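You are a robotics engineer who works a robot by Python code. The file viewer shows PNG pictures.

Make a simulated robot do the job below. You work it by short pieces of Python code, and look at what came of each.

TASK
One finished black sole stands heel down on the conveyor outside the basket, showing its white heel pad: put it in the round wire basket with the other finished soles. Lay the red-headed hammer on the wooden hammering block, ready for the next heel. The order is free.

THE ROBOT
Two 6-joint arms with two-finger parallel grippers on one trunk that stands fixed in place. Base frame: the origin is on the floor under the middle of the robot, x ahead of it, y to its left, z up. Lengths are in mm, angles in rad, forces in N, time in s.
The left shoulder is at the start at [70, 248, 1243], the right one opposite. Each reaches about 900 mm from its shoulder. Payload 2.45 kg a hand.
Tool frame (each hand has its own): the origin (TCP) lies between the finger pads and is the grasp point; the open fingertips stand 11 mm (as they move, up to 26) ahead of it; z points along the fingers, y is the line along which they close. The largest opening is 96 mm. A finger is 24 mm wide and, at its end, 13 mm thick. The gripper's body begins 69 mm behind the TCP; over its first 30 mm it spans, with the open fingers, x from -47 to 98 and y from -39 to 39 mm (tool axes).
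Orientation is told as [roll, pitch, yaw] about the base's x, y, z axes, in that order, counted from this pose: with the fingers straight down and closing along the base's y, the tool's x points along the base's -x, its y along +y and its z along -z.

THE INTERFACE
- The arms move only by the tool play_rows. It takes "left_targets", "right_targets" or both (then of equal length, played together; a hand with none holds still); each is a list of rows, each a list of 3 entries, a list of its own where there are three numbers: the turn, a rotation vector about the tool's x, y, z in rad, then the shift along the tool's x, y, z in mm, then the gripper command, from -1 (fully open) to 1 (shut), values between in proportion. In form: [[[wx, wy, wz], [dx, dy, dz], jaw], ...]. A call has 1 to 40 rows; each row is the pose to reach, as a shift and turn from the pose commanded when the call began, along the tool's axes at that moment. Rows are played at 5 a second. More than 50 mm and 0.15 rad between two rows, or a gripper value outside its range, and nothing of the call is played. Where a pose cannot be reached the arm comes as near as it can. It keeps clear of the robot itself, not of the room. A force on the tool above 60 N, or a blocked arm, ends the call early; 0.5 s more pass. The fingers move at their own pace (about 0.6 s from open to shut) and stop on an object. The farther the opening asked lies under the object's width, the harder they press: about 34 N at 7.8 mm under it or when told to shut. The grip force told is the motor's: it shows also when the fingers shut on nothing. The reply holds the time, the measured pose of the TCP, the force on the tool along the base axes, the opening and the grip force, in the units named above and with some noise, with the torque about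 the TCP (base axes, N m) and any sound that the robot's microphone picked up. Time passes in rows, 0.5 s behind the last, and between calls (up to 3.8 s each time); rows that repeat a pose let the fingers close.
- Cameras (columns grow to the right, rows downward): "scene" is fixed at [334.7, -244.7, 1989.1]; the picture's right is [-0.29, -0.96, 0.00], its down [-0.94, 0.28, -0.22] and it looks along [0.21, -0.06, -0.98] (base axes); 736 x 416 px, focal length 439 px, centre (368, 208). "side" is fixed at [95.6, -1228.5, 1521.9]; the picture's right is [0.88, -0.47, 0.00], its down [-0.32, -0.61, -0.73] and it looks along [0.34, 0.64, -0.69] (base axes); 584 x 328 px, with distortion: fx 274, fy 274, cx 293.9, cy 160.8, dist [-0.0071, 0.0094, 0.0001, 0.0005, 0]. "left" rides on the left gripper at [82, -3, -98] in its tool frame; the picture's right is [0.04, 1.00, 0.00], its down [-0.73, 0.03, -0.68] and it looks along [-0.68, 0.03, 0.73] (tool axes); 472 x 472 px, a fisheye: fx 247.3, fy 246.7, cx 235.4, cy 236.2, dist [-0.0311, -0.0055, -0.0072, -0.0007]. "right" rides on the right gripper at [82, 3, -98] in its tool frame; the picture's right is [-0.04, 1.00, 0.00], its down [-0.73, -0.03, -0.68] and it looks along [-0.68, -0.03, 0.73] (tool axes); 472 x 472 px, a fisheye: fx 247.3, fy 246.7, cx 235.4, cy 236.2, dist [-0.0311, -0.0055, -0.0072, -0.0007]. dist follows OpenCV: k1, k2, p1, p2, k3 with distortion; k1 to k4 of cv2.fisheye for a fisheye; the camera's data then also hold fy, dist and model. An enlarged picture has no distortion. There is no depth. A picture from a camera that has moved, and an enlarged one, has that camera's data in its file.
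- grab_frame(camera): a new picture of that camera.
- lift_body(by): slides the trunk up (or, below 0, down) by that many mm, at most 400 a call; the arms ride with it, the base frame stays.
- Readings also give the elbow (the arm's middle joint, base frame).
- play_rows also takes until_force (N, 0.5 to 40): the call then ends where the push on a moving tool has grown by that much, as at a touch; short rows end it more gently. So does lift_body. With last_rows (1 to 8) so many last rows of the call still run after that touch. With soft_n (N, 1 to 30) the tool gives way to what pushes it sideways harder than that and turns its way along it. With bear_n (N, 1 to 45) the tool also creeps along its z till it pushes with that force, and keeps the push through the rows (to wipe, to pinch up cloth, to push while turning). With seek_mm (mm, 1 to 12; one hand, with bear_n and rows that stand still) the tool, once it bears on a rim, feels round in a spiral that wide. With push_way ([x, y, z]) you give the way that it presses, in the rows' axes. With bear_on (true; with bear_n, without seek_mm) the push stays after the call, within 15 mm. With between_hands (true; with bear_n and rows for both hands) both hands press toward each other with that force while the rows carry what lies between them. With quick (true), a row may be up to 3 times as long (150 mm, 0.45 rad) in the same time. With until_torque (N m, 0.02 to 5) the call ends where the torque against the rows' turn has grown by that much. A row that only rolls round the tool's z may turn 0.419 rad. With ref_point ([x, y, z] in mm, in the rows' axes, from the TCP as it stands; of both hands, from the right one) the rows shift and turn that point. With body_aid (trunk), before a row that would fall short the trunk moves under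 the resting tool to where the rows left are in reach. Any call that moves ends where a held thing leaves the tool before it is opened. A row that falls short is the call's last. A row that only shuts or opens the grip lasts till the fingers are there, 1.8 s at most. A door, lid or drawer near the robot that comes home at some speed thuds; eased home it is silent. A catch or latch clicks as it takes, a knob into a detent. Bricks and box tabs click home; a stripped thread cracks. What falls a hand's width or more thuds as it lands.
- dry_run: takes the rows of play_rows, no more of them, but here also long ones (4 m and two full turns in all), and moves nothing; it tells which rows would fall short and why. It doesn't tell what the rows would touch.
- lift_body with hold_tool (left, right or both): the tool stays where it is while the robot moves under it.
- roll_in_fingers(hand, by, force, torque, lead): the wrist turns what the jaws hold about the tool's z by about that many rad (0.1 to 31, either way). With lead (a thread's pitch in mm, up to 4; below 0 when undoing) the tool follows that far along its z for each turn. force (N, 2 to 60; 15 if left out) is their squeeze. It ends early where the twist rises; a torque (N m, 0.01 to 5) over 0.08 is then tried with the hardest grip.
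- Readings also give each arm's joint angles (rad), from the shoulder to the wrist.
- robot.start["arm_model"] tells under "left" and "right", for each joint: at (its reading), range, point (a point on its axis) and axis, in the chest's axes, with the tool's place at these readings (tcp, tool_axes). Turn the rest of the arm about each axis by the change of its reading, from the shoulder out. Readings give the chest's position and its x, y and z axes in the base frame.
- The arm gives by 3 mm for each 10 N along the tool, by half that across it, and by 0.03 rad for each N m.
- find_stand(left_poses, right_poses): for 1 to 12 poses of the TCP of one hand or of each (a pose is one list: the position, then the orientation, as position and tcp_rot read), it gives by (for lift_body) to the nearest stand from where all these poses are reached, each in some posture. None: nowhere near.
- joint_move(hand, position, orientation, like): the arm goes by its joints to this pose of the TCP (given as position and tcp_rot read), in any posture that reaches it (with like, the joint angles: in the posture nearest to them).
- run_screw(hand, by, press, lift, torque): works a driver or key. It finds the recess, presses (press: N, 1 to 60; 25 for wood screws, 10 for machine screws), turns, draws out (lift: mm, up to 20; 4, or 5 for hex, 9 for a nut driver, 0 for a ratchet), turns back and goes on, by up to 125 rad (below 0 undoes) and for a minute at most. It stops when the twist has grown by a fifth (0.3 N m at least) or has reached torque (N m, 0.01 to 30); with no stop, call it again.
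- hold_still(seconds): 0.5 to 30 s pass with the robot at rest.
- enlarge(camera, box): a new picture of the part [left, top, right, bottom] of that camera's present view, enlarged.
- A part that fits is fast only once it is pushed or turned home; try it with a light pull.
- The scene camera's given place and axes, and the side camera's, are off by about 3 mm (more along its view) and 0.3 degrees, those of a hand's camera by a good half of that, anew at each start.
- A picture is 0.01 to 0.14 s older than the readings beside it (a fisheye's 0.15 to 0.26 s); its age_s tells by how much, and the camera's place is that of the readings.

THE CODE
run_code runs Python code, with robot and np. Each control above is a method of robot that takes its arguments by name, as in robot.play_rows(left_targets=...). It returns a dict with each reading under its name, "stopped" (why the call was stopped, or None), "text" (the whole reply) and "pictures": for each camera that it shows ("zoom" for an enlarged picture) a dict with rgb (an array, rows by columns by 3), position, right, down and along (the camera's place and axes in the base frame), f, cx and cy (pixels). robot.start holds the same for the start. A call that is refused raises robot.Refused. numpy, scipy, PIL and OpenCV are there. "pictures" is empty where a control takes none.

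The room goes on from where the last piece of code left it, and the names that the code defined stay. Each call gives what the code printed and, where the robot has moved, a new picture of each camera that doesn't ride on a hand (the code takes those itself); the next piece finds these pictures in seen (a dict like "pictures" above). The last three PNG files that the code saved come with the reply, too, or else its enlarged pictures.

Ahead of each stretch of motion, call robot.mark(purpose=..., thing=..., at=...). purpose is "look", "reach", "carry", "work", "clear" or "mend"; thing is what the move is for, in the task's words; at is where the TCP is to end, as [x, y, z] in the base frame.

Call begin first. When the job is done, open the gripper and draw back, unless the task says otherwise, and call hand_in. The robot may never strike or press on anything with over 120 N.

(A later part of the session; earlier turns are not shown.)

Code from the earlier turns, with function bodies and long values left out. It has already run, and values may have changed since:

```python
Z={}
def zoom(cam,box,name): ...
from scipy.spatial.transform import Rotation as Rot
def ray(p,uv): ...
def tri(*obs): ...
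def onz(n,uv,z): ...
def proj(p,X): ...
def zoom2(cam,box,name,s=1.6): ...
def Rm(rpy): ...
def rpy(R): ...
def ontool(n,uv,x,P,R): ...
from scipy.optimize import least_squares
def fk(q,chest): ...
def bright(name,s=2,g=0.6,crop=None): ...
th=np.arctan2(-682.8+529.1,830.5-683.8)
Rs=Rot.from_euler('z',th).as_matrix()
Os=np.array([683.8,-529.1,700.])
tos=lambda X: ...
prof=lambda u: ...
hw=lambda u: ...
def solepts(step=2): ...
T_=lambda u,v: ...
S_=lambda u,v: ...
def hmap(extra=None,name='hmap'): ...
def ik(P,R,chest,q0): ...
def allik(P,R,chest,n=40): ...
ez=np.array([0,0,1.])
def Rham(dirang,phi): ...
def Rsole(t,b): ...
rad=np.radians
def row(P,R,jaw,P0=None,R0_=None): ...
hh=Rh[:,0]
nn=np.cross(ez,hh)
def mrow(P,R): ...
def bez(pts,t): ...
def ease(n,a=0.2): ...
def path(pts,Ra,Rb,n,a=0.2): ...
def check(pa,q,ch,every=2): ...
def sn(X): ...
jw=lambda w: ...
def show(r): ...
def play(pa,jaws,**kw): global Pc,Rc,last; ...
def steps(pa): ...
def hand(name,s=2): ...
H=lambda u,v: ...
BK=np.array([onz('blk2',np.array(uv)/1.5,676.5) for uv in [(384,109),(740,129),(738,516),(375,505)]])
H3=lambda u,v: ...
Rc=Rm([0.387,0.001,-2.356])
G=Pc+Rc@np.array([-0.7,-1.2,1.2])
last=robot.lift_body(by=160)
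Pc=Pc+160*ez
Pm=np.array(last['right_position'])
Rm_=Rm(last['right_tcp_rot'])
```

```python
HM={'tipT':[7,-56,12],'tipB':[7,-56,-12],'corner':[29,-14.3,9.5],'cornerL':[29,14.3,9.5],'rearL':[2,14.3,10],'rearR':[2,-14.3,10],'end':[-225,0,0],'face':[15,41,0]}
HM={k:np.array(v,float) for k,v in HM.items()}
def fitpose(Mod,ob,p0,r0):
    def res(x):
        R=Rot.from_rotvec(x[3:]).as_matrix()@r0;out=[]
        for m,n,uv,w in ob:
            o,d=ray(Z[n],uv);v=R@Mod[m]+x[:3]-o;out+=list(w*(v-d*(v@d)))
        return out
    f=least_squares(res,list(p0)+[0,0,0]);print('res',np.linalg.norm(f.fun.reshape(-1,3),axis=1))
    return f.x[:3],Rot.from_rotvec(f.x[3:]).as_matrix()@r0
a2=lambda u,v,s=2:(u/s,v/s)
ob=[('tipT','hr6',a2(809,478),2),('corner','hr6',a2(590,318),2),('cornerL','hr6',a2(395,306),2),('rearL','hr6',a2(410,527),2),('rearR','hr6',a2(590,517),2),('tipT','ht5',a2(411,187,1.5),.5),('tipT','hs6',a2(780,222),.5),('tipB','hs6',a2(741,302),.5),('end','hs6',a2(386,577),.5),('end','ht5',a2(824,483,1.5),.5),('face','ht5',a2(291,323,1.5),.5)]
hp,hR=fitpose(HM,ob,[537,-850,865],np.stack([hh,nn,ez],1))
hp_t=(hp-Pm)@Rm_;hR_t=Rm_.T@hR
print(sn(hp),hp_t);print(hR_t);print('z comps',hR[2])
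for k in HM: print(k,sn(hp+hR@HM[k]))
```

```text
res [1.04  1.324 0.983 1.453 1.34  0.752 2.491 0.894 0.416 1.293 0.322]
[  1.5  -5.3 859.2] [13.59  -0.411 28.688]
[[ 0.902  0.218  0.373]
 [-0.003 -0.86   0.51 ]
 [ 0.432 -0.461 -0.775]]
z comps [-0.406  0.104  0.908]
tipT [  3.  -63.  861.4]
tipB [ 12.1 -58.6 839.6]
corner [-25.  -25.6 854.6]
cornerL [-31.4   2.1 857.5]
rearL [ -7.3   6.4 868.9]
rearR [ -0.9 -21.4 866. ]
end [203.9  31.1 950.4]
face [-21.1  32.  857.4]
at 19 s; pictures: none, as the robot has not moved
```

```python
Pc=np.array([522.8,-856.6,886.5]);Rc=Rm([0.386,-0.002,-2.356])
ch=np.array(last['chest position']);qn=np.array(last['right_joint angles'])
Bc=BK.mean(0);Bz=672
def place(dirdeg,roll=4,pitch=3,along=36):
    Rw=(Rot.from_euler('z',rad(dirdeg))*Rot.from_euler('y',rad(pitch))*Rot.from_euler('x',rad(roll))).as_matrix()
    R=Rw@hR_t.T
    o=Bc+along*Rw[:,0]-3*Rw[:,1];o[2]=Bz+16
    return o-R@hp_t,R,o,Rw
Pb,Rb,o,Rw=place(26)
print(Pb,rpy(Rb),Rb[:,2])
for k in HM: print(k,(o+Rw@HM[k]).round(1))
print('finger',Pb+Rb@[-12,-22,26],Pb+Rb@[-47,-39,-90])
n=24;ts=ease(n,.25)
w=Rot.from_matrix(Rb@Rc.T).as_rotvec()
cp=[Pc,[500,-680,900],[430,-500,860],Pb+[8,0,90],Pb+14*ez]
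pa=[(bez(cp,t),Rot.from_rotvec(w*np.interp(t,[0,.35,.92,1],[0,.12,1,1])).as_matrix()@Rc) for t in ts]
print(steps(pa));q=check(pa+[(Pb-3*ez,Rb)],qn,ch)
for p,r in pa[::2]: print((p+r@(hp_t+hR_t@HM['end'])).round(0),(p+r@(hp_t+hR_t@HM['tipB'])).round(0))
print(robot.dry_run(right_targets=[row(p,r,1) for p,r in pa+[(Pb-3*ez,Rb)]])['text'])
```

```text
[ 348.824 -445.449  707.288] [ 0.496  0.347 -2.483] [ 0.528 -0.194 -0.827]
tipT [ 405.4 -490.6  695.7]
tipB [ 403.6 -489.6  671.8]
corner [ 406.9 -443.4  694.9]
cornerL [ 394.5 -417.7  696.9]
rearL [ 370.3 -429.5  698.9]
rearR [ 382.7 -455.2  696.9]
end [ 172.  -541.4  699.8]
face [ 369.6 -399.5  690.1]
finger [ 344.601 -439.914  671.854] [ 250.364 -424.091  748.267]
(np.float64(35.36307491451488), 0.030858124224002203)
1 [ 520. -834.  888.] [ 2.22   1.023  0.     0.775  2.521  0.85  -1.466] 0.0
3 [ 511. -787.  889.] [ 2.487  1.1    0.     1.108  2.103  0.815 -1.132] 0.0
5 [ 496. -722.  886.] [ 2.762  1.233  0.     1.452  1.667  0.93  -0.755] 0.0
7 [ 476. -657.  877.] [ 2.967  1.393  0.     1.722  1.387  1.138 -0.507] 3.5
8 [ 465. -627.  871.] [ 2.967  1.398  0.     1.825  1.337  1.167 -0.392] 9.9
9 [ 453. -600.  864.] [ 2.967  1.414  0.     1.927  1.276  1.189 -0.265] 16.8
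10 [ 442. -574.  856.] [ 2.967  1.441  0.     2.028  1.207  1.219 -0.142] 21.6
11 [ 430. -550.  847.] [ 2.967  1.479  0.     2.124  1.133  1.258 -0.031] 24.8
12 [ 418. -529.  837.] [2.967 1.532 0.    2.212 1.056 1.309 0.062] 26.7
13 [ 407. -510.  827.] [2.945 1.571 0.    2.292 0.979 1.341 0.153] 27.9
14 [ 396. -494.  815.] [2.881 1.571 0.    2.362 0.895 1.327 0.265] 28.1
15 [ 386. -480.  803.] [2.808 1.571 0.    2.42  0.801 1.311 0.371] 27.3
16 [ 376. -469.  791.] [2.727 1.571 0.    2.465 0.697 1.291 0.47 ] 25.7
17 [ 368. -460.  777.] [2.641 1.571 0.    2.496 0.587 1.267 0.562] 23.5
18 [ 361. -453.  763.] [2.552 1.571 0.    2.513 0.473 1.239 0.648] 20.6
19 [ 355. -449.  750.] [2.474 1.571 0.    2.513 0.372 1.205 0.72 ] 17.6
20 [ 352. -447.  740.] [2.419 1.571 0.    2.51  0.306 1.183 0.763] 14.3
21 [ 350. -446.  731.] [2.385 1.571 0.    2.5   0.271 1.162 0.781] 11.2
22 [ 349. -445.  725.] [2.363 1.571 0.    2.491 0.248 1.146 0.793] 9.0
23 [ 349. -445.  721.] [2.351 1.571 0.    2.485 0.236 1.136 0.799] 7.6
[ 370. -964.  951.] [ 569. -891.  841.]
[ 364. -929.  951.] [ 564. -856.  843.]
[ 351. -871.  949.] [ 552. -799.  842.]
[ 331. -803.  940.] [ 534. -732.  837.]
[ 308. -742.  927.] [ 513. -670.  826.]
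[ 280. -686.  901.] [ 491. -617.  813.]
[ 252. -638.  871.] [ 469. -572.  796.]
[ 226. -600.  838.] [ 448. -537.  775.]
[ 203. -571.  802.] [ 430. -512.  752.]
[ 185. -551.  763.] [ 415. -497.  727.]
[ 175. -543.  732.] [ 407. -491.  704.]
[ 172. -541.  717.] [ 404. -490.  689.]
right hand would fall short: row 8, 9, 10, 11, 12, 13, 14, 15, 16, 17, 18, 19, 20, 21, 22, 23, 24, 25 (row 8: joint 1 at its end (1 is at the shoulder); short by 17.0 mm and 0.0 rad; another posture of the arm reaches the last pose; with body_aid the robot looks for a place from which the rows are in reach)
at 19 s; pictures: scene, side
```

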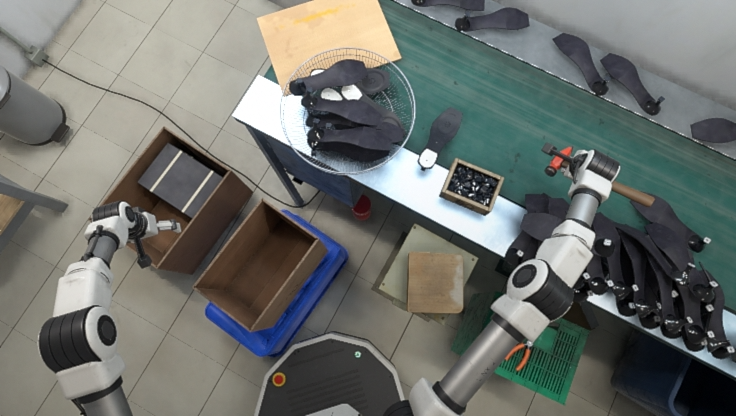

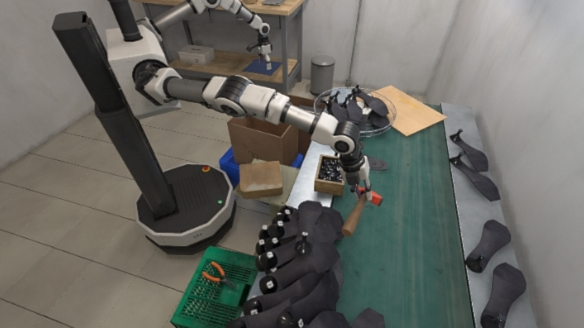

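```python
for up in [90]:
    P0=Pc+up*ez
    Pb,Rb,o,Rw=place(22)
    n=24;ts=ease(n,.25)
    w=Rot.from_matrix(Rb@Rc.T).as_rotvec()
    cp=[P0,[545,-660,950],[470,-470,840],Pb+[15,0,75],Pb+14*ez]
    pa=[(bez(cp,t),Rot.from_rotvec(w*np.interp(t,[0,.35,.92,1],[0,.15,1,1])).as_matrix()@Rc) for t in ts]
    ex=[(Pb-6*ez,Rb),(Pb+40*ez,Rb)]
    q=check(pa+ex,qn,ch+up*ez)
    for p,r in pa[::2]: print((p+r@(hp_t+hR_t@HM['end'])).round(0),(p+r@(hp_t+hR_t@HM['tipB'])).round(0))
    print(robot.dry_run(right_targets=[row(p-up*ez,r,1) for p,r in pa+ex])['text'])
```

```text
1 [ 525. -831.  973.] [ 2.189  1.01   0.     0.764  2.554  0.84  -1.47 ] 0.0
3 [ 526. -780.  962.] [ 2.387  1.052  0.     1.086  2.195  0.752 -1.141] 0.0
5 [ 520. -709.  941.] [ 2.533  1.105  0.     1.418  1.798  0.729 -0.712] 0.0
7 [ 505. -641.  914.] [ 2.584  1.143  0.     1.684  1.485  0.746 -0.33 ] 0.0
9 [ 484. -582.  884.] [2.569 1.168 0.    1.899 1.209 0.763 0.031] 0.0
11 [ 458. -534.  854.] [2.497 1.177 0.    2.073 0.921 0.782 0.403] 0.0
13 [ 430. -497.  825.] [2.368 1.147 0.    2.202 0.624 0.813 0.782] 0.0
15 [ 403. -471.  796.] [2.202 1.089 0.    2.286 0.335 0.879 1.147] 0.0
17 [ 378. -455.  769.] [2.023 1.017 0.    2.325 0.095 0.981 1.458] 0.0
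19 [ 360. -448.  745.] [ 1.862  0.945  0.     2.323 -0.071  1.089  1.697] 0.0
21 [ 352. -446.  729.] [ 1.774  0.892  0.     2.302 -0.127  1.134  1.802] 0.0
23 [ 350. -446.  721.] [ 1.739  0.866  0.     2.286 -0.142  1.146  1.842] 0.0
25 [ 350. -446.  747.] [ 1.855  0.98   0.     2.351 -0.096  1.123  1.683] 0.0
[ 372. -963. 1039.] [ 571. -890.  929.]
[ 373. -924. 1031.] [ 574. -852.  922.]
[ 370. -860. 1012.] [ 572. -789.  907.]
[ 357. -787.  984.] [ 562. -717.  882.]
[ 337. -722.  953.] [ 543. -654.  854.]
[ 307. -665.  913.] [ 520. -601.  826.]
[ 275. -617.  872.] [ 494. -559.  798.]
[ 242. -581.  832.] [ 467. -528.  770.]
[ 212. -555.  793.] [ 441. -508.  744.]
[ 187. -538.  756.] [ 419. -498.  720.]
[ 172. -530.  729.] [ 407. -495.  701.]
[ 167. -529.  717.] [ 402. -494.  689.]
every row is in reach
at 19 s; pictures: scene, side
```

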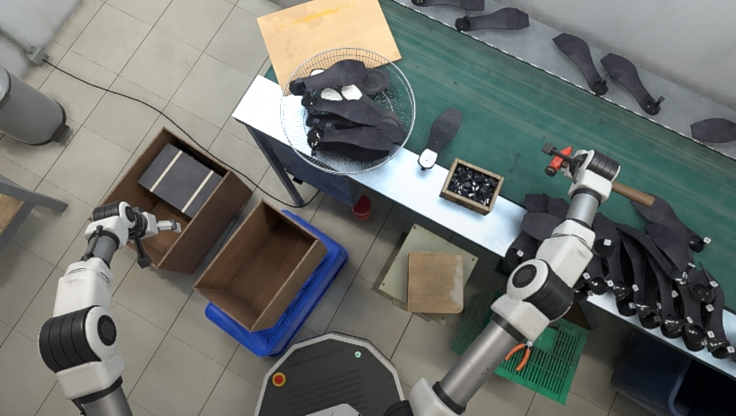

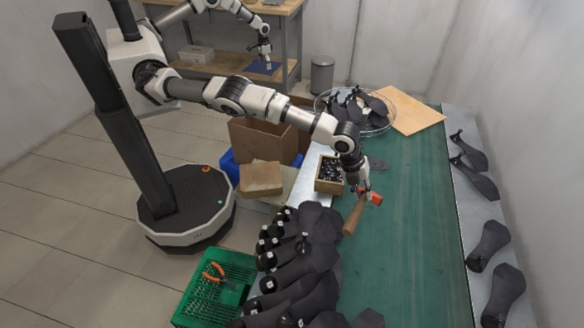

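```python
def redmask(n):
    a=Z[n]['rgb'].astype(int);return (a[...,0]>150)&(a[...,0]-a[...,1]>55)
def iou(a,b):
    a,b=redmask(a),redmask(b);return (a&b).sum()/(a|b).sum()
robot.mark(purpose='carry',thing='red-headed hammer',at=Pb.tolist())
last=robot.lift_body(by=90);show(last);Pc=Pc+90*ez
zoom2('right',[140,80,330,270],'hr7');print(iou('hr6','hr7'))
if last['stopped'] is None and last['right_grip_width']>19 and iou('hr6','hr7')>.85:
    play(pa,1)
zoom2('right',[140,80,330,270],'hr8');bright('hr8',2,.8);print(iou('hr6','hr8'))
zoom2('side',[205,135,305,225],'hs8');bright('hs8',2,.8)
hand('r8')
```

```text
stopped None
t: 20.7
right_position: [524.3, -857.5, 974.5]
right_tcp_rot: [0.382, -0.002, -2.355]
right_ft_force: [-0.2, -0.4, -4.7]
right_wrist_torque: [0.02, 0.1, -0.01]
right_grip_width: 19.9
right_grasp_force: 33.8
right_joint angles: [2.07, 1.0, 0.0, 0.572, 2.728, 0.922, -1.614]
right_elbow: [262.5, -565.5, 1226.1]
trunk travel left (down, up): [-638.0, 202.0]
chest position: [6.0, -4.0, 1154.0]
hr7 (472, 472, 3) 482.2
0.9960128010072924
stopped None
t: 25.9
right_position: [351.9, -446.0, 720.6]
right_tcp_rot: [0.496, 0.349, -2.554]
right_ft_force: [0.2, 0.4, -5.3]
right_wrist_torque: [0.01, 0.1, 0.02]
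right_grip_width: 19.9
right_grasp_force: 34.1
right_joint angles: [1.735, 0.871, 0.0, 2.29, -0.152, 1.159, 1.845]
right_elbow: [315.2, -534.1, 1164.7]
right joints allow a turn about the tool's z of: [1.047, -4.712]
trunk travel left (down, up): [-638.0, 202.0]
chest position: [4.6, -1.5, 1153.8]
cmd [ 349.534 -446.07   721.288] [ 0.496  0.347 -2.553]
hr8 (472, 472, 3) 482.2
0.9236665266694666
hs8 (327, 584, 3) 995.7
at 26 s; pictures: scene, side, hr8.png, hs8.png, r8.png
```

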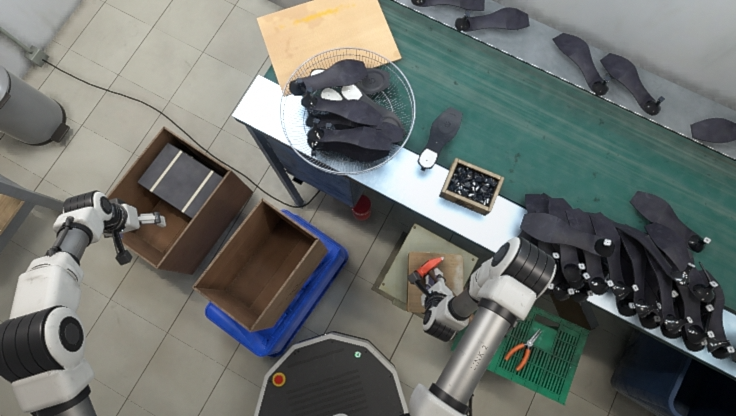

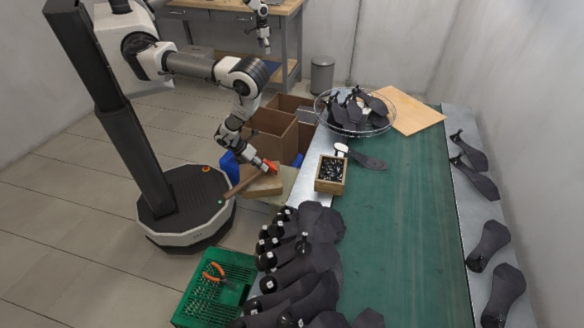

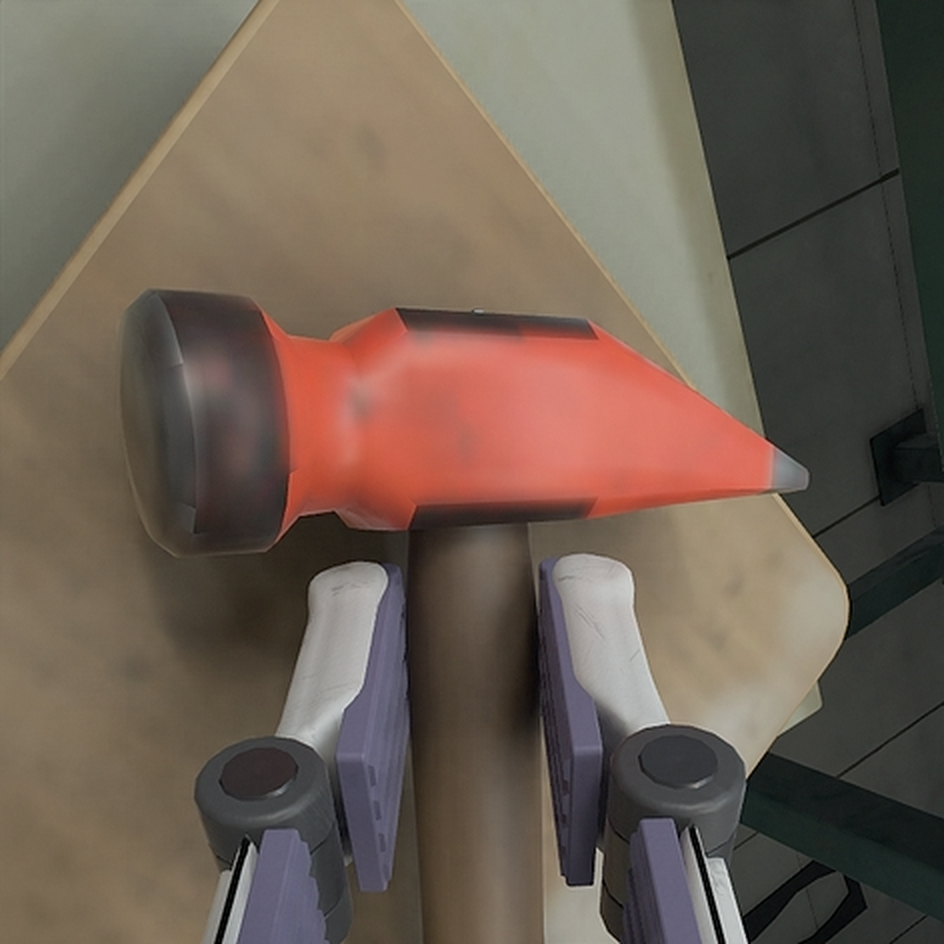

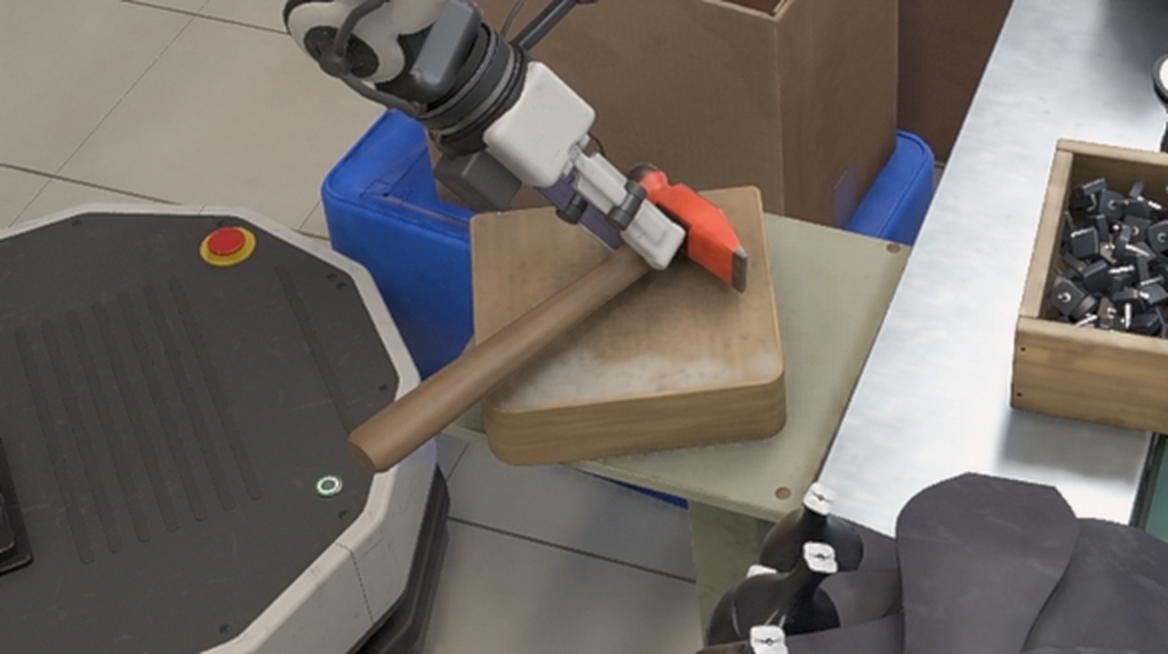

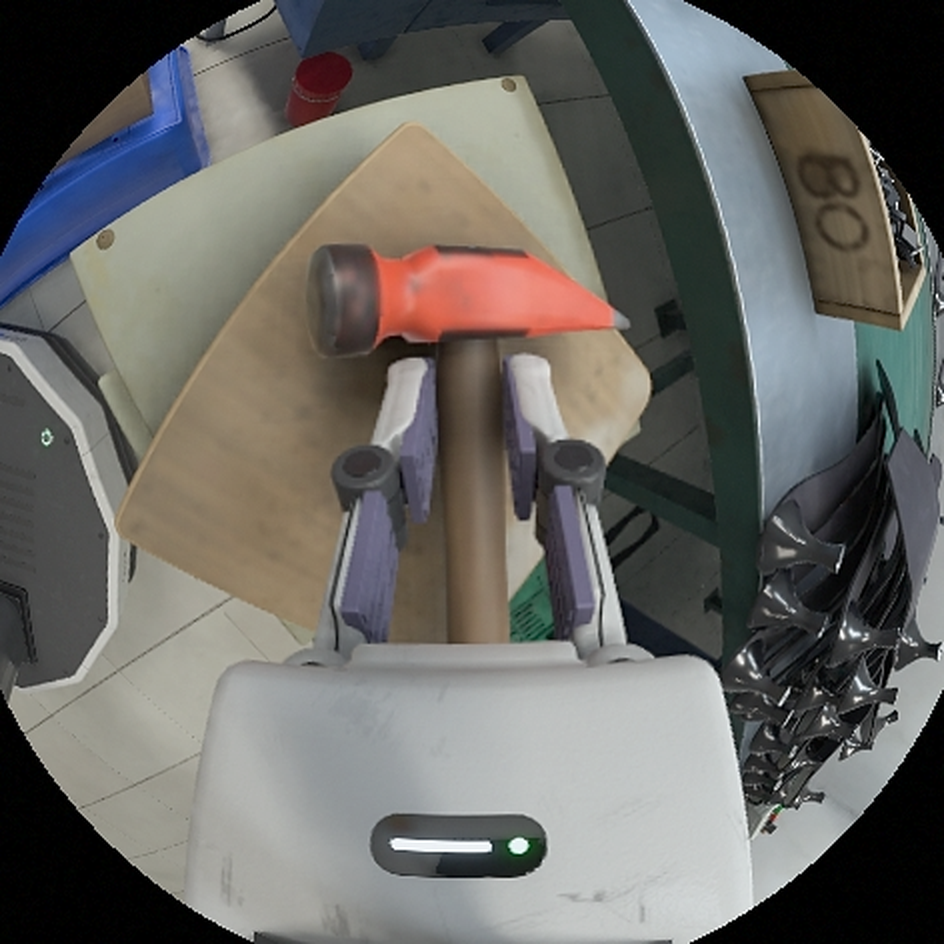

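```python
Pc=np.array(last['right_position']);Rc=Rm([0.496,0.348,-2.553])
dz=[3,6,8,10,11.5,13,14.5,16,17.5,19,20.5,22,23.5,25]
pa=[(Pc+np.array([-5,0,0])*min(1,d/8)-d*ez,Rc) for d in dz]
robot.mark(purpose='carry',thing='red-headed hammer',at=[347,-446,706])
play(pa,1,until_force=3.5)
zoom2('right',[140,80,330,270],'hr9');bright('hr9',2,.8)
zoom2('side',[215,140,295,210],'hs9');bright('hs9',2,.8)
```

```text
stopped stopped in row 5 (right hand): the force on the tool changed by as much as was asked; the commanded pose now lies on the row's line, as far along as the tool got
t: 27.5
right_position: [344.7, -443.9, 711.9]
right_tcp_rot: [0.504, 0.349, -2.553]
right_ft_force: [0.3, 0.4, -5.4]
right_wrist_torque: [-0.02, 0.12, -0.05]
right_grip_width: 19.9
right_grasp_force: 34.3
right_joint angles: [1.688, 0.841, 0.0, 2.279, -0.169, 1.192, 1.89]
right_elbow: [323.0, -526.3, 1155.7]
right joints allow a turn about the tool's z of: [1.047, -4.887]
trunk travel left (down, up): [-639.0, 201.0]
chest position: [4.7, -1.4, 1153.7]
stopped in row 5 (right hand): the force on the tool changed by as much as was asked; the commanded pose now lies on the row's line, as far along as the tool got
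cmd [ 344.7 -443.9  711.9] [ 0.504  0.349 -2.553]
hr9 (472, 472, 3) 482.2
hs9 (327, 584, 3) 1278.9
at 27 s; pictures: scene, side, hr9.png, hs9.png
```

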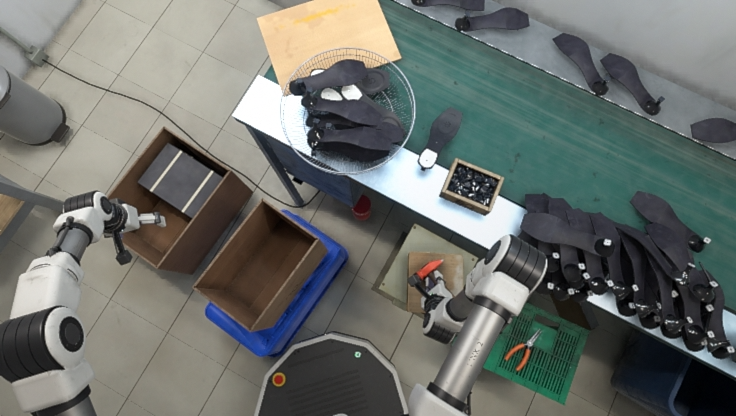

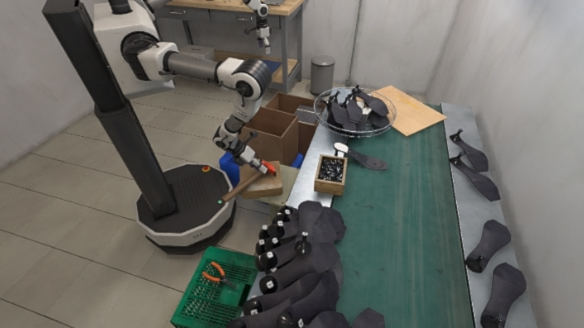

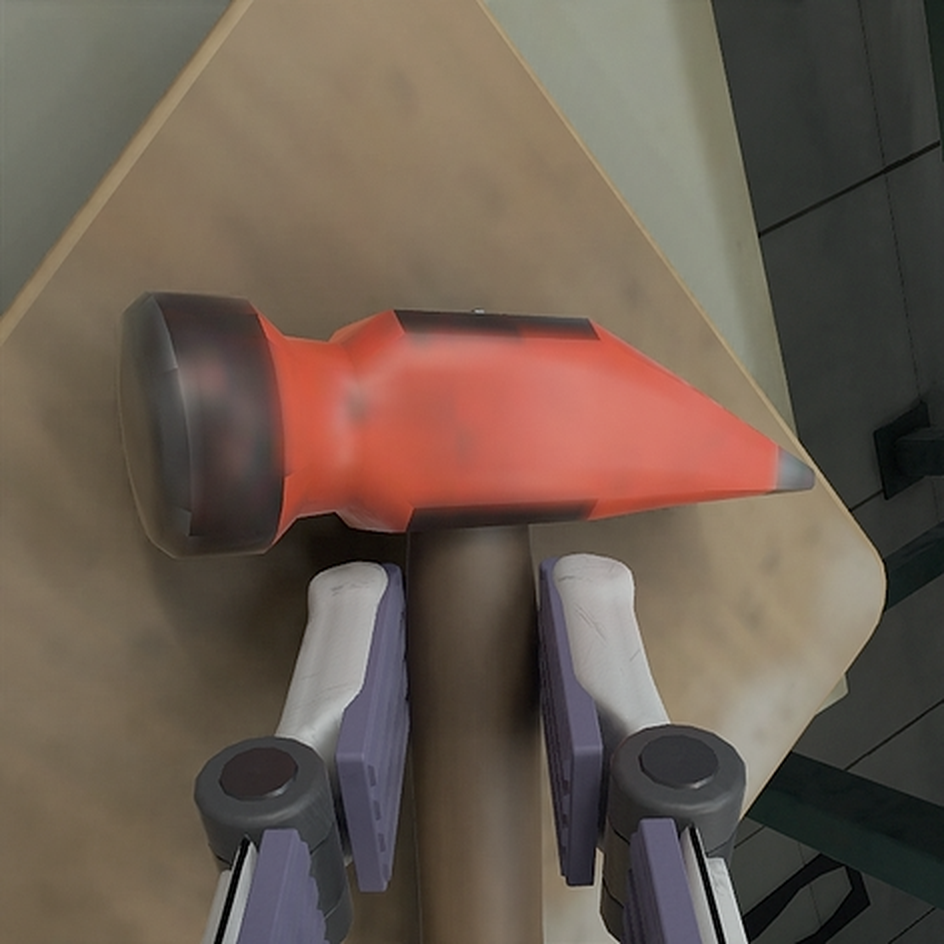

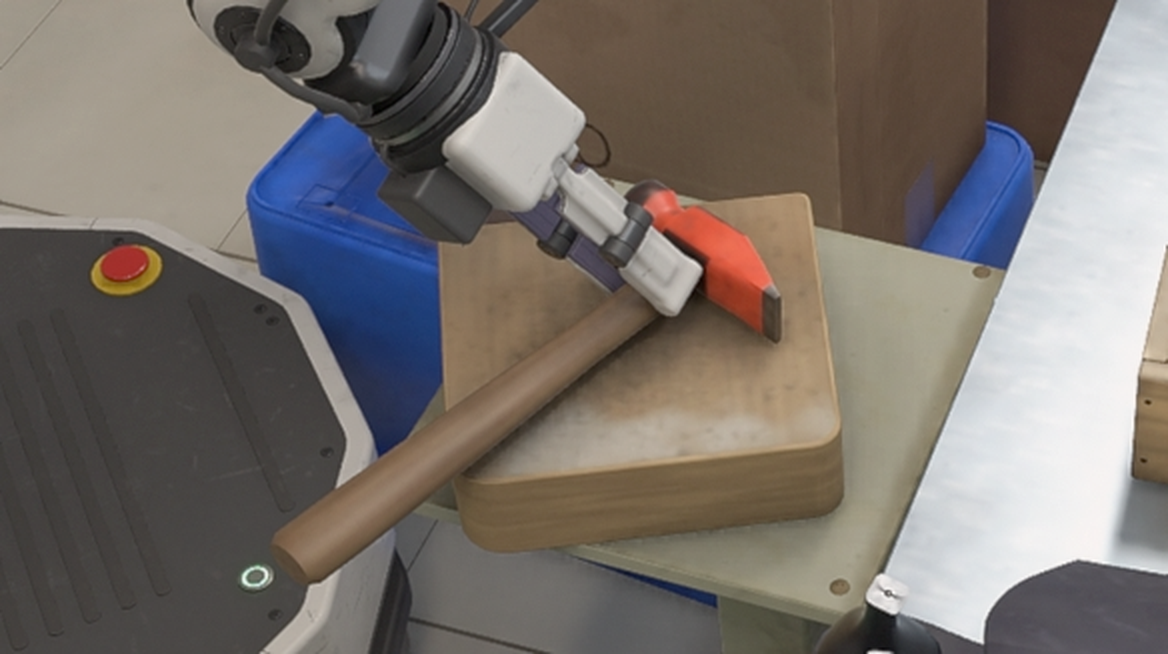

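```python
zt=Rc[:,2]
pa=[(Pc-0.8*ez,Rc),(Pc-0.8*ez,Rc),(Pc-1*zt,Rc),(Pc-6*zt,Rc),(Pc-16*zt+2*ez,Rc),(Pc-27*zt+12*ez,Rc),(Pc-30*zt+30*ez,Rc)]
t=robot.dry_run(right_targets=[row(p,r,0) for p,r in pa])['text'];print(t)
if t.startswith('every'):
    robot.mark(purpose='clear',thing='red-headed hammer',at=pa[-1][0].tolist())
    play(pa,[jw(w) for w in [27,27,31,31,36,44,52]])
zoom2('side',[215,140,295,210],'hs10');bright('hs10',2,.8)
hand('r10')
```

```text
every row is in reach
stopped None
t: 30.4
right_position: [329.5, -436.8, 765.1]
right_tcp_rot: [0.495, 0.345, -2.557]
right_ft_force: [0.1, -0.1, -0.8]
right_wrist_torque: [0.03, -0.01, -0.01]
right_grip_width: 52.7
right_grasp_force: 0.1
right_joint angles: [1.913, 1.11, 0.0, 2.447, -0.091, 1.185, 1.538]
right_elbow: [238.4, -582.6, 1183.8]
right joints allow a turn about the tool's z of: [1.396, -4.538]
trunk travel left (down, up): [-639.0, 201.0]
chest position: [4.2, -1.2, 1153.8]
cmd [ 329.185 -436.837  766.586] [ 0.504  0.349 -2.553]
hs10 (327, 584, 3) 1278.9
at 30 s; pictures: scene, side, hs10.png, r10.png
```

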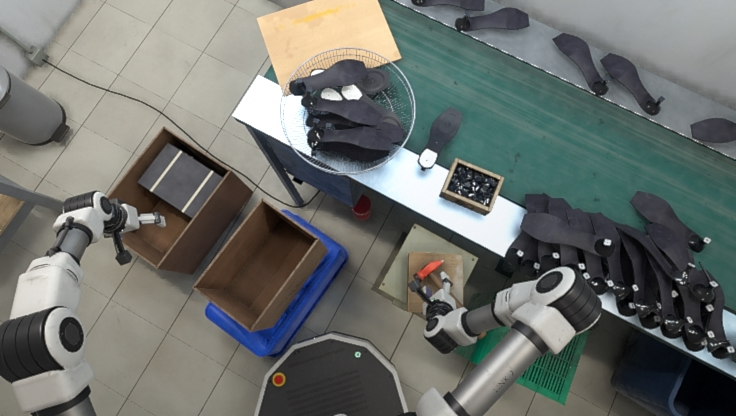

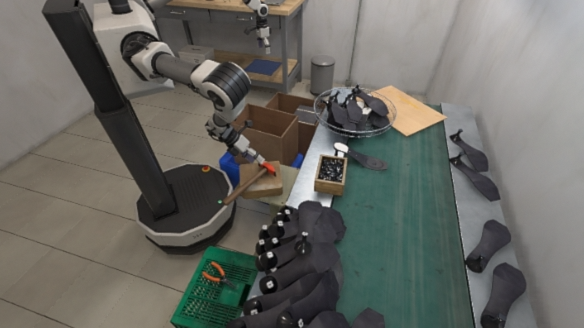

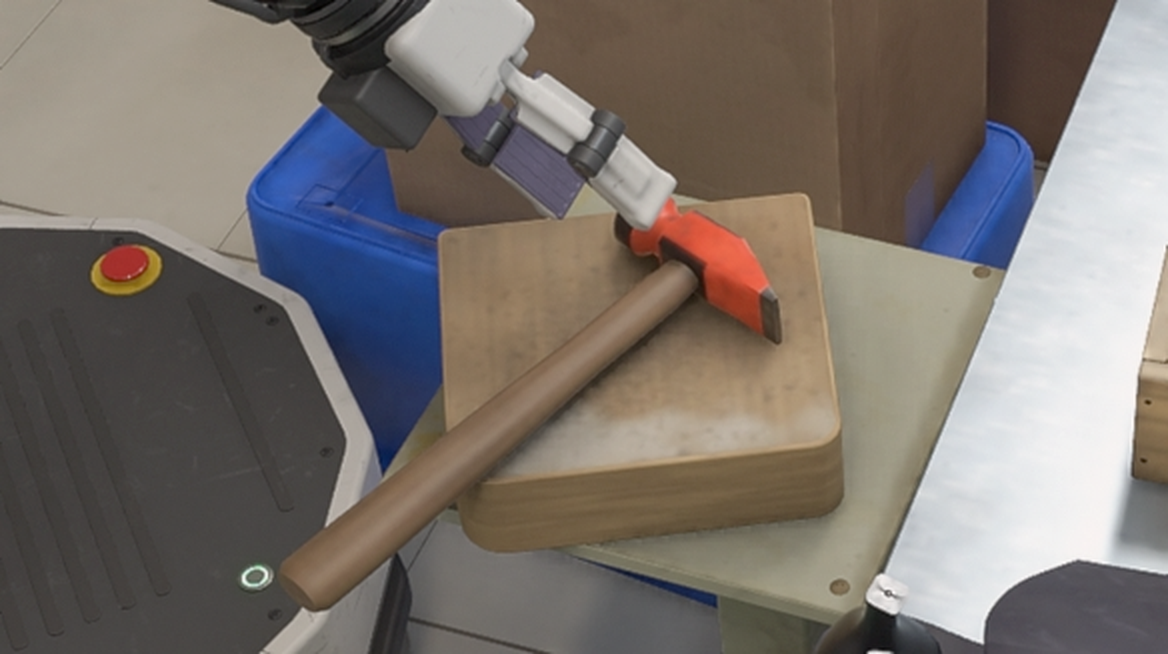

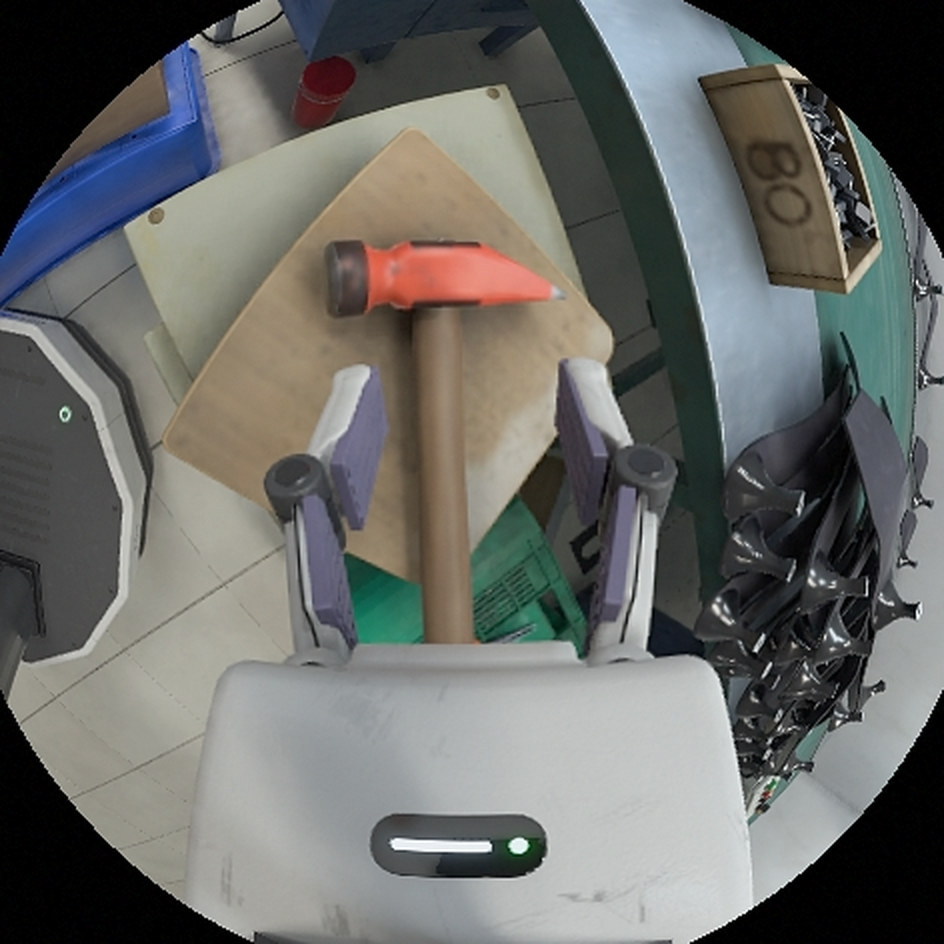

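```python
Pc=np.array(last['right_position']);Rc=Rm([0.497,0.346,-2.555])
def ontool_y(n,uv,y,P,R):
    o,d=ray(Z[n],uv);o=R.T@(o-P);d=R.T@d;return o+d*(y-o[1])/d[1]
for uv,y in [((410,150),18),((345,105),18),((470,118),33),((386,48),33),((533,15),33),((645,229),38),((678,182),38)]: print(uv,ontool_y('hs10',np.array(uv)/2,y,Pc,Rc))
ch=np.array(last['chest position']);qn=np.array(last['right_joint angles'])
beta=rad(44);Rsg=Rsole(th,beta);fs=lambda u,v,w:Os+Rs@np.array([u,v,w])
DN=150
Ppre=fs(25,0,100)
pa=path([Pc,[400,-430,830],[570,-470,930],Ppre+DN*ez],Rc,Rsg,15);print(steps(pa))
ex=[(fs(47,0,52)+DN*ez,Rsg),(fs(40,0,150)+DN*ez,Rsg)]
q=check(pa+ex,qn,ch,1)
print(robot.dry_run(right_targets=[row(p,r,0) for p,r in pa+ex])['text'])
G=fs(47,0,52)
for u in [-28,0,20,30,40,50,60,70,80]: print(u,((fs(u,0,prof(u)-3)-G)@Rsg).round(1))
```

```text
(410, 150) [-43.808  18.    -81.171]
(345, 105) [ -47.114   18.    -115.999]
(470, 118) [-22.079  33.    -74.454]
(386, 48) [ -23.385   33.    -122.446]
(533, 15) [ 29.573  33.    -75.704]
(645, 229) [-9.152 38.    22.431]
(678, 182) [17.    38.    24.562]
(np.float64(37.725196499345266), 0.09718855988144288)
0 [ 335. -436.  770.] [ 1.916  1.073  0.     2.437 -0.071  1.178  1.596] 0.0
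1 [ 347. -436.  780.] [ 1.957  1.049  0.     2.442 -0.028  1.179  1.653] 0.0
2 [ 368. -437.  797.] [2.023 1.005 0.    2.44  0.044 1.166 1.743] 0.0
3 [ 392. -439.  814.] [2.091 0.95  0.    2.423 0.125 1.134 1.836] 0.0
4 [ 418. -443.  831.] [2.155 0.886 0.    2.389 0.209 1.085 1.93 ] 0.0
5 [ 447. -449.  849.] [2.21  0.818 0.    2.339 0.295 1.02  2.018] 0.0
6 [ 477. -456.  866.] [2.253 0.749 0.    2.272 0.383 0.943 2.094] 0.0
7 [ 508. -465.  883.] [2.281 0.684 0.    2.189 0.474 0.86  2.155] 0.0
8 [ 541. -475.  898.] [2.294 0.624 0.    2.09  0.574 0.775 2.195] 0.0
9 [ 574. -487.  912.] [2.291 0.572 0.    1.977 0.687 0.692 2.209] 0.0
10 [ 607. -500.  925.] [2.273 0.527 0.    1.85  0.821 0.616 2.191] 0.0
11 [ 639. -515.  936.] [2.239 0.49  0.    1.708 0.985 0.549 2.136] 0.0
12 [ 671. -530.  944.] [2.191 0.46  0.    1.554 1.184 0.498 2.038] 0.0
13 [ 691. -542.  948.] [2.151 0.443 0.    1.442 1.338 0.475 1.948] 0.0
14 [ 701. -547.  950.] [2.129 0.436 0.    1.385 1.419 0.467 1.897] 0.0
15 [ 716. -563.  902.] [1.98  0.432 0.    1.241 1.44  0.407 1.896] 0.0
16 [ 711. -558. 1000.] [2.199 0.444 0.    1.328 1.639 0.49  1.632] 0.0
every row is in reach
-28 [-49.2   0.  -57. ]
0 [-31.    0.  -35.5]
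20 [-19.4   0.  -18.8]
30 [-14.9   0.   -9.1]
40 [-10.8   0.    1.1]
50 [-7.7  0.  12.3]
60 [-4.2  0.  23.1]
70 [-0.7 -0.  33.8]
80 [ 2.7 -0.  44.7]
at 30 s; pictures: scene, side
```

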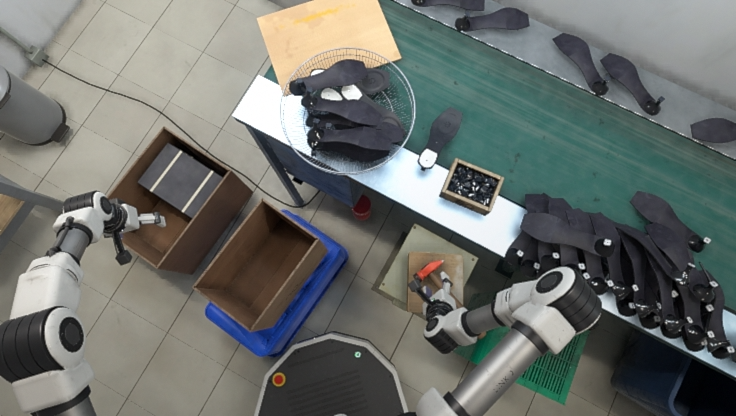

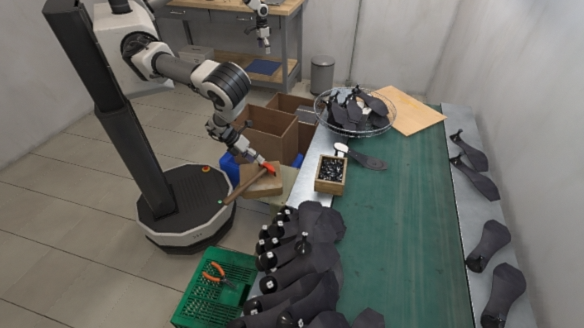

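```python
robot.mark(purpose='reach',thing='finished black sole',at=G.tolist())
play(pa,[jw(w) for w in np.linspace(54,66,len(pa))])
assert last['stopped'] is None and np.linalg.norm(np.array(last['right_position'])-Pc)<8
last=robot.lift_body(by=-DN);show(last);Pc=Pc-DN*ez
hand('r11')
zoom2('right',[140,130,330,330],'sr11');bright('sr11',2,.7)
zoom2('side',[310,110,400,180],'ss11');bright('ss11',2,.7)
```

```text
stopped None
t: 33.9
right_position: [702.0, -550.7, 956.3]
right_tcp_rot: [-0.011, 0.77, 2.327]
right_ft_force: [0.1, -0.5, -0.9]
right_wrist_torque: [0.01, 0.0, 0.02]
right_grip_width: 64.4
right_grasp_force: 0.1
right_joint angles: [2.164, 0.449, 0.0, 1.412, 1.393, 0.473, 1.911]
right_elbow: [366.5, -408.6, 1317.9]
right joints allow a turn about the tool's z of: [1.047, -4.887]
trunk travel left (down, up): [-639.0, 201.0]
chest position: [6.1, -1.1, 1154.2]
cmd [ 701.061 -547.185  950.   ] [0.    0.768 2.333]
stopped None
t: 36.4
right_position: [701.5, -549.3, 805.8]
right_tcp_rot: [-0.009, 0.77, 2.328]
right_ft_force: [0.9, -0.6, 0.8]
right_wrist_torque: [0.04, 0.03, 0.02]
right_grip_width: 64.4
right_grasp_force: 0.1
right_joint angles: [2.162, 0.447, 0.0, 1.412, 1.391, 0.475, 1.913]
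right_elbow: [367.5, -412.4, 1169.4]
trunk travel left (down, up): [-489.0, 351.0]
chest position: [4.7, -0.5, 1004.3]
sr11 (472, 472, 3) 512.6
ss11 (327, 584, 3) 1280.5
at 36 s; pictures: scene, side, r11.png, sr11.png, ss11.png
```

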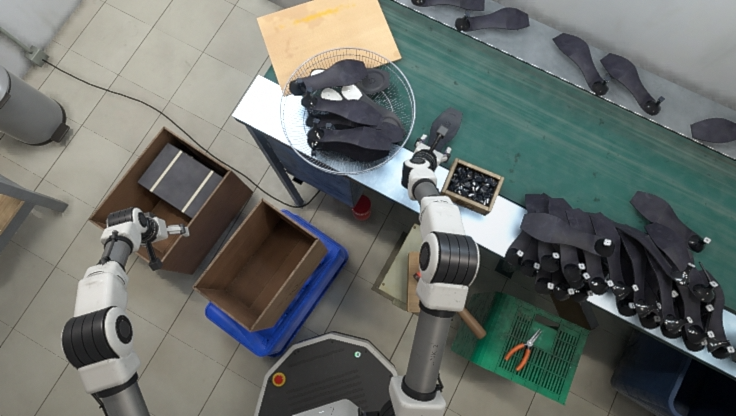

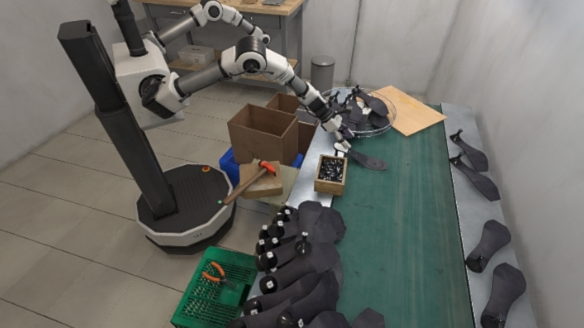

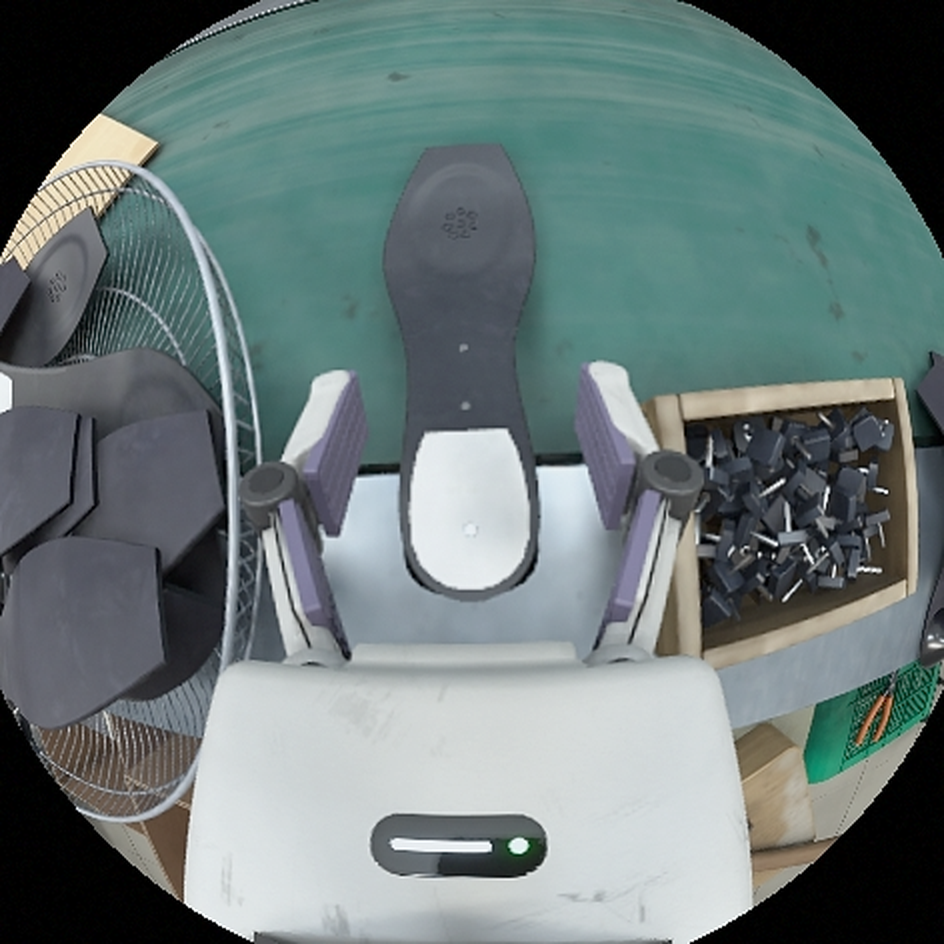

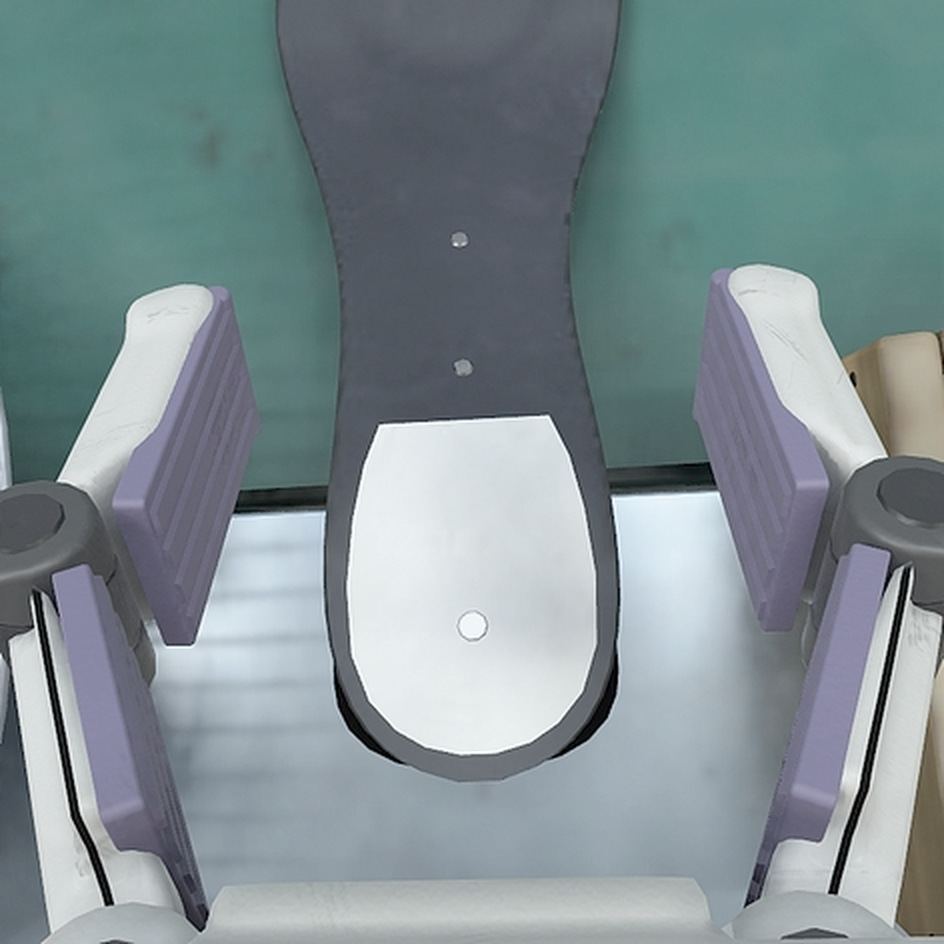

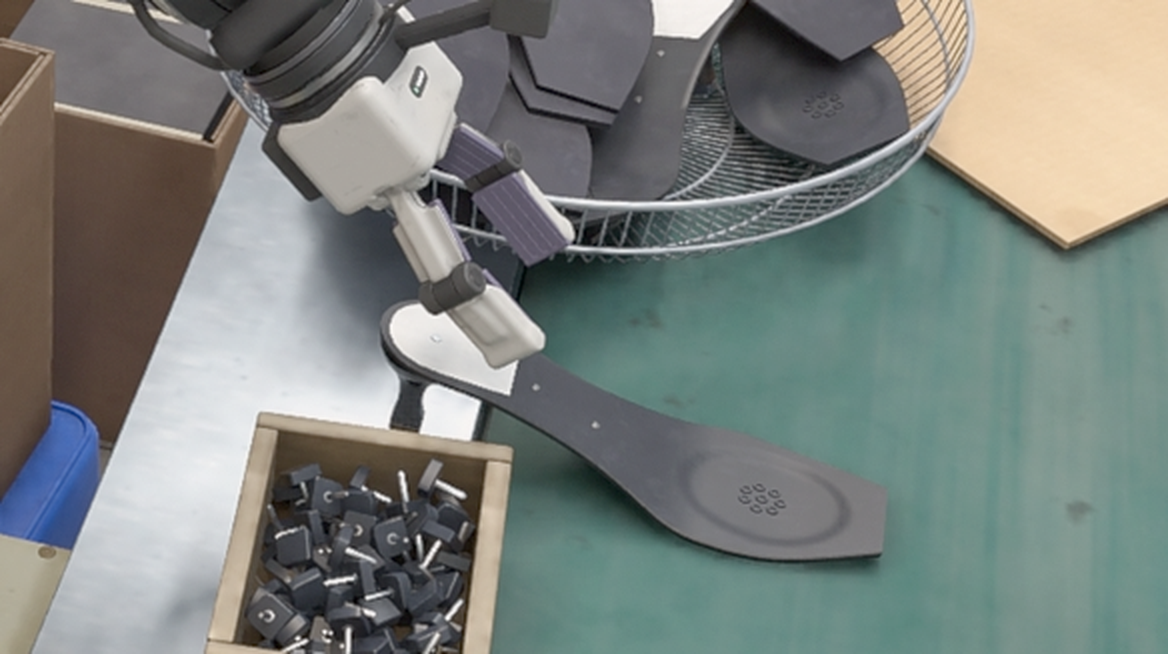

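```python
Pc=np.array([701.6,-549.7,806.0]);Rc=Rm([-0.010,0.77,2.3275])
for nm,h,a,b,c in [('screw',('sr11',a2(472,626)),(313,294),(178,116),(341,229.5)),('n1',('sr11',a2(463,368)),(340,245),(236.5,145),(282,250)),('n2',('sr11',a2(459,240)),(354.5,219),(271,166),(250,255)),('pL',('sr11',a2(379,425)),(314,244),(227,121),(324,265)),('pR',('sr11',a2(550,416)),(355,265),(221,149),(265,233)),('tL',('r11',a2(426,146)),(411,70),(441,206),(143,353)),('tR',('r11',a2(502,143)),(462,95),(438,242),(75,322))]:
    X,e=tri(h,('sole_side',b));X2,e2=tri(h,('sole_r',c));print(nm,tos(X).round(1),e,tos(X2).round(1),e2)
def onsole(n,uv,dz=-2):
    z=740
    for i in range(15):
        X=onz(n,uv,z);z=700+dz+prof(tos(X)[0])
    return tos(X).round(1)
for l,r in [((325,580),(619,570)),((329,490),(609,490)),((335,420),(596,420)),((339,370),(584,370)),((341,320),(575,320)),((338,270),(569,270)),((330,220),(571,220)),((315,165),(585,165))]:
    print(onsole('sr11',a2(*l)),onsole('sr11',a2(*r)))
print(tos(Pc))
print('box',tos(onz('r11',a2(655,396),766)),tos(onz('r11',a2(690,660),766)))
zoom2('right',[0,70,140,300],'br11');bright('br11',2,.7)
```

```text
screw [ 0.9  1.7 58.8] [0.0, 0.0] [ 0.6  1.6 53. ] [0.4, 0.4]
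n1 [48.5  2.9 40.7] [0.8, 0.8] [48.8  2.7 34.7] [0.3, 0.3]
n2 [77.5  3.8 25.6] [1.2, 1.2] [78.3  3.2 19.7] [0.5, 0.5]
pL [37.1 17.8 50.4] [0.7, 0.7] [37.3 19.  41.2] [0.2, 0.2]
pR [ 38.3 -12.9  47. ] [0.9, 0.9] [ 38.4 -13.7  40.5] [0.4, 0.4]
tL [212.   23.7   3.9] [1.1, 1.1] [216.4  24.   -3. ] [0.1, 0.1]
tR [212.3 -19.5   4.5] [2.0, 2.0] [213.8 -20.6  -0.2] [0.1, 0.1]
[ 9.2 27.2 55.2] [  9.6 -23.8  55.1]
[25.  26.8 51.1] [ 23.6 -22.8  51.6]
[38.1 26.3 45.8] [ 36.5 -21.4  46.7]
[48.3 26.3 39.7] [ 46.6 -19.9  40.8]
[59.  26.6 34. ] [ 57.2 -18.9  35. ]
[70.4 27.9 28. ] [ 68.4 -18.5  29. ]
[82.8 30.4 21.1] [ 80.4 -19.6  22.5]
[97.7 34.9 12.4] [ 94.7 -23.6  14.1]
[ 27.192  -1.347 106.   ]
box [ 46.6   -65.654  66.   ] [-52.049 -80.077  66.   ]
br11 (472, 472, 3) 182.3
at 36 s; pictures: br11.png
```

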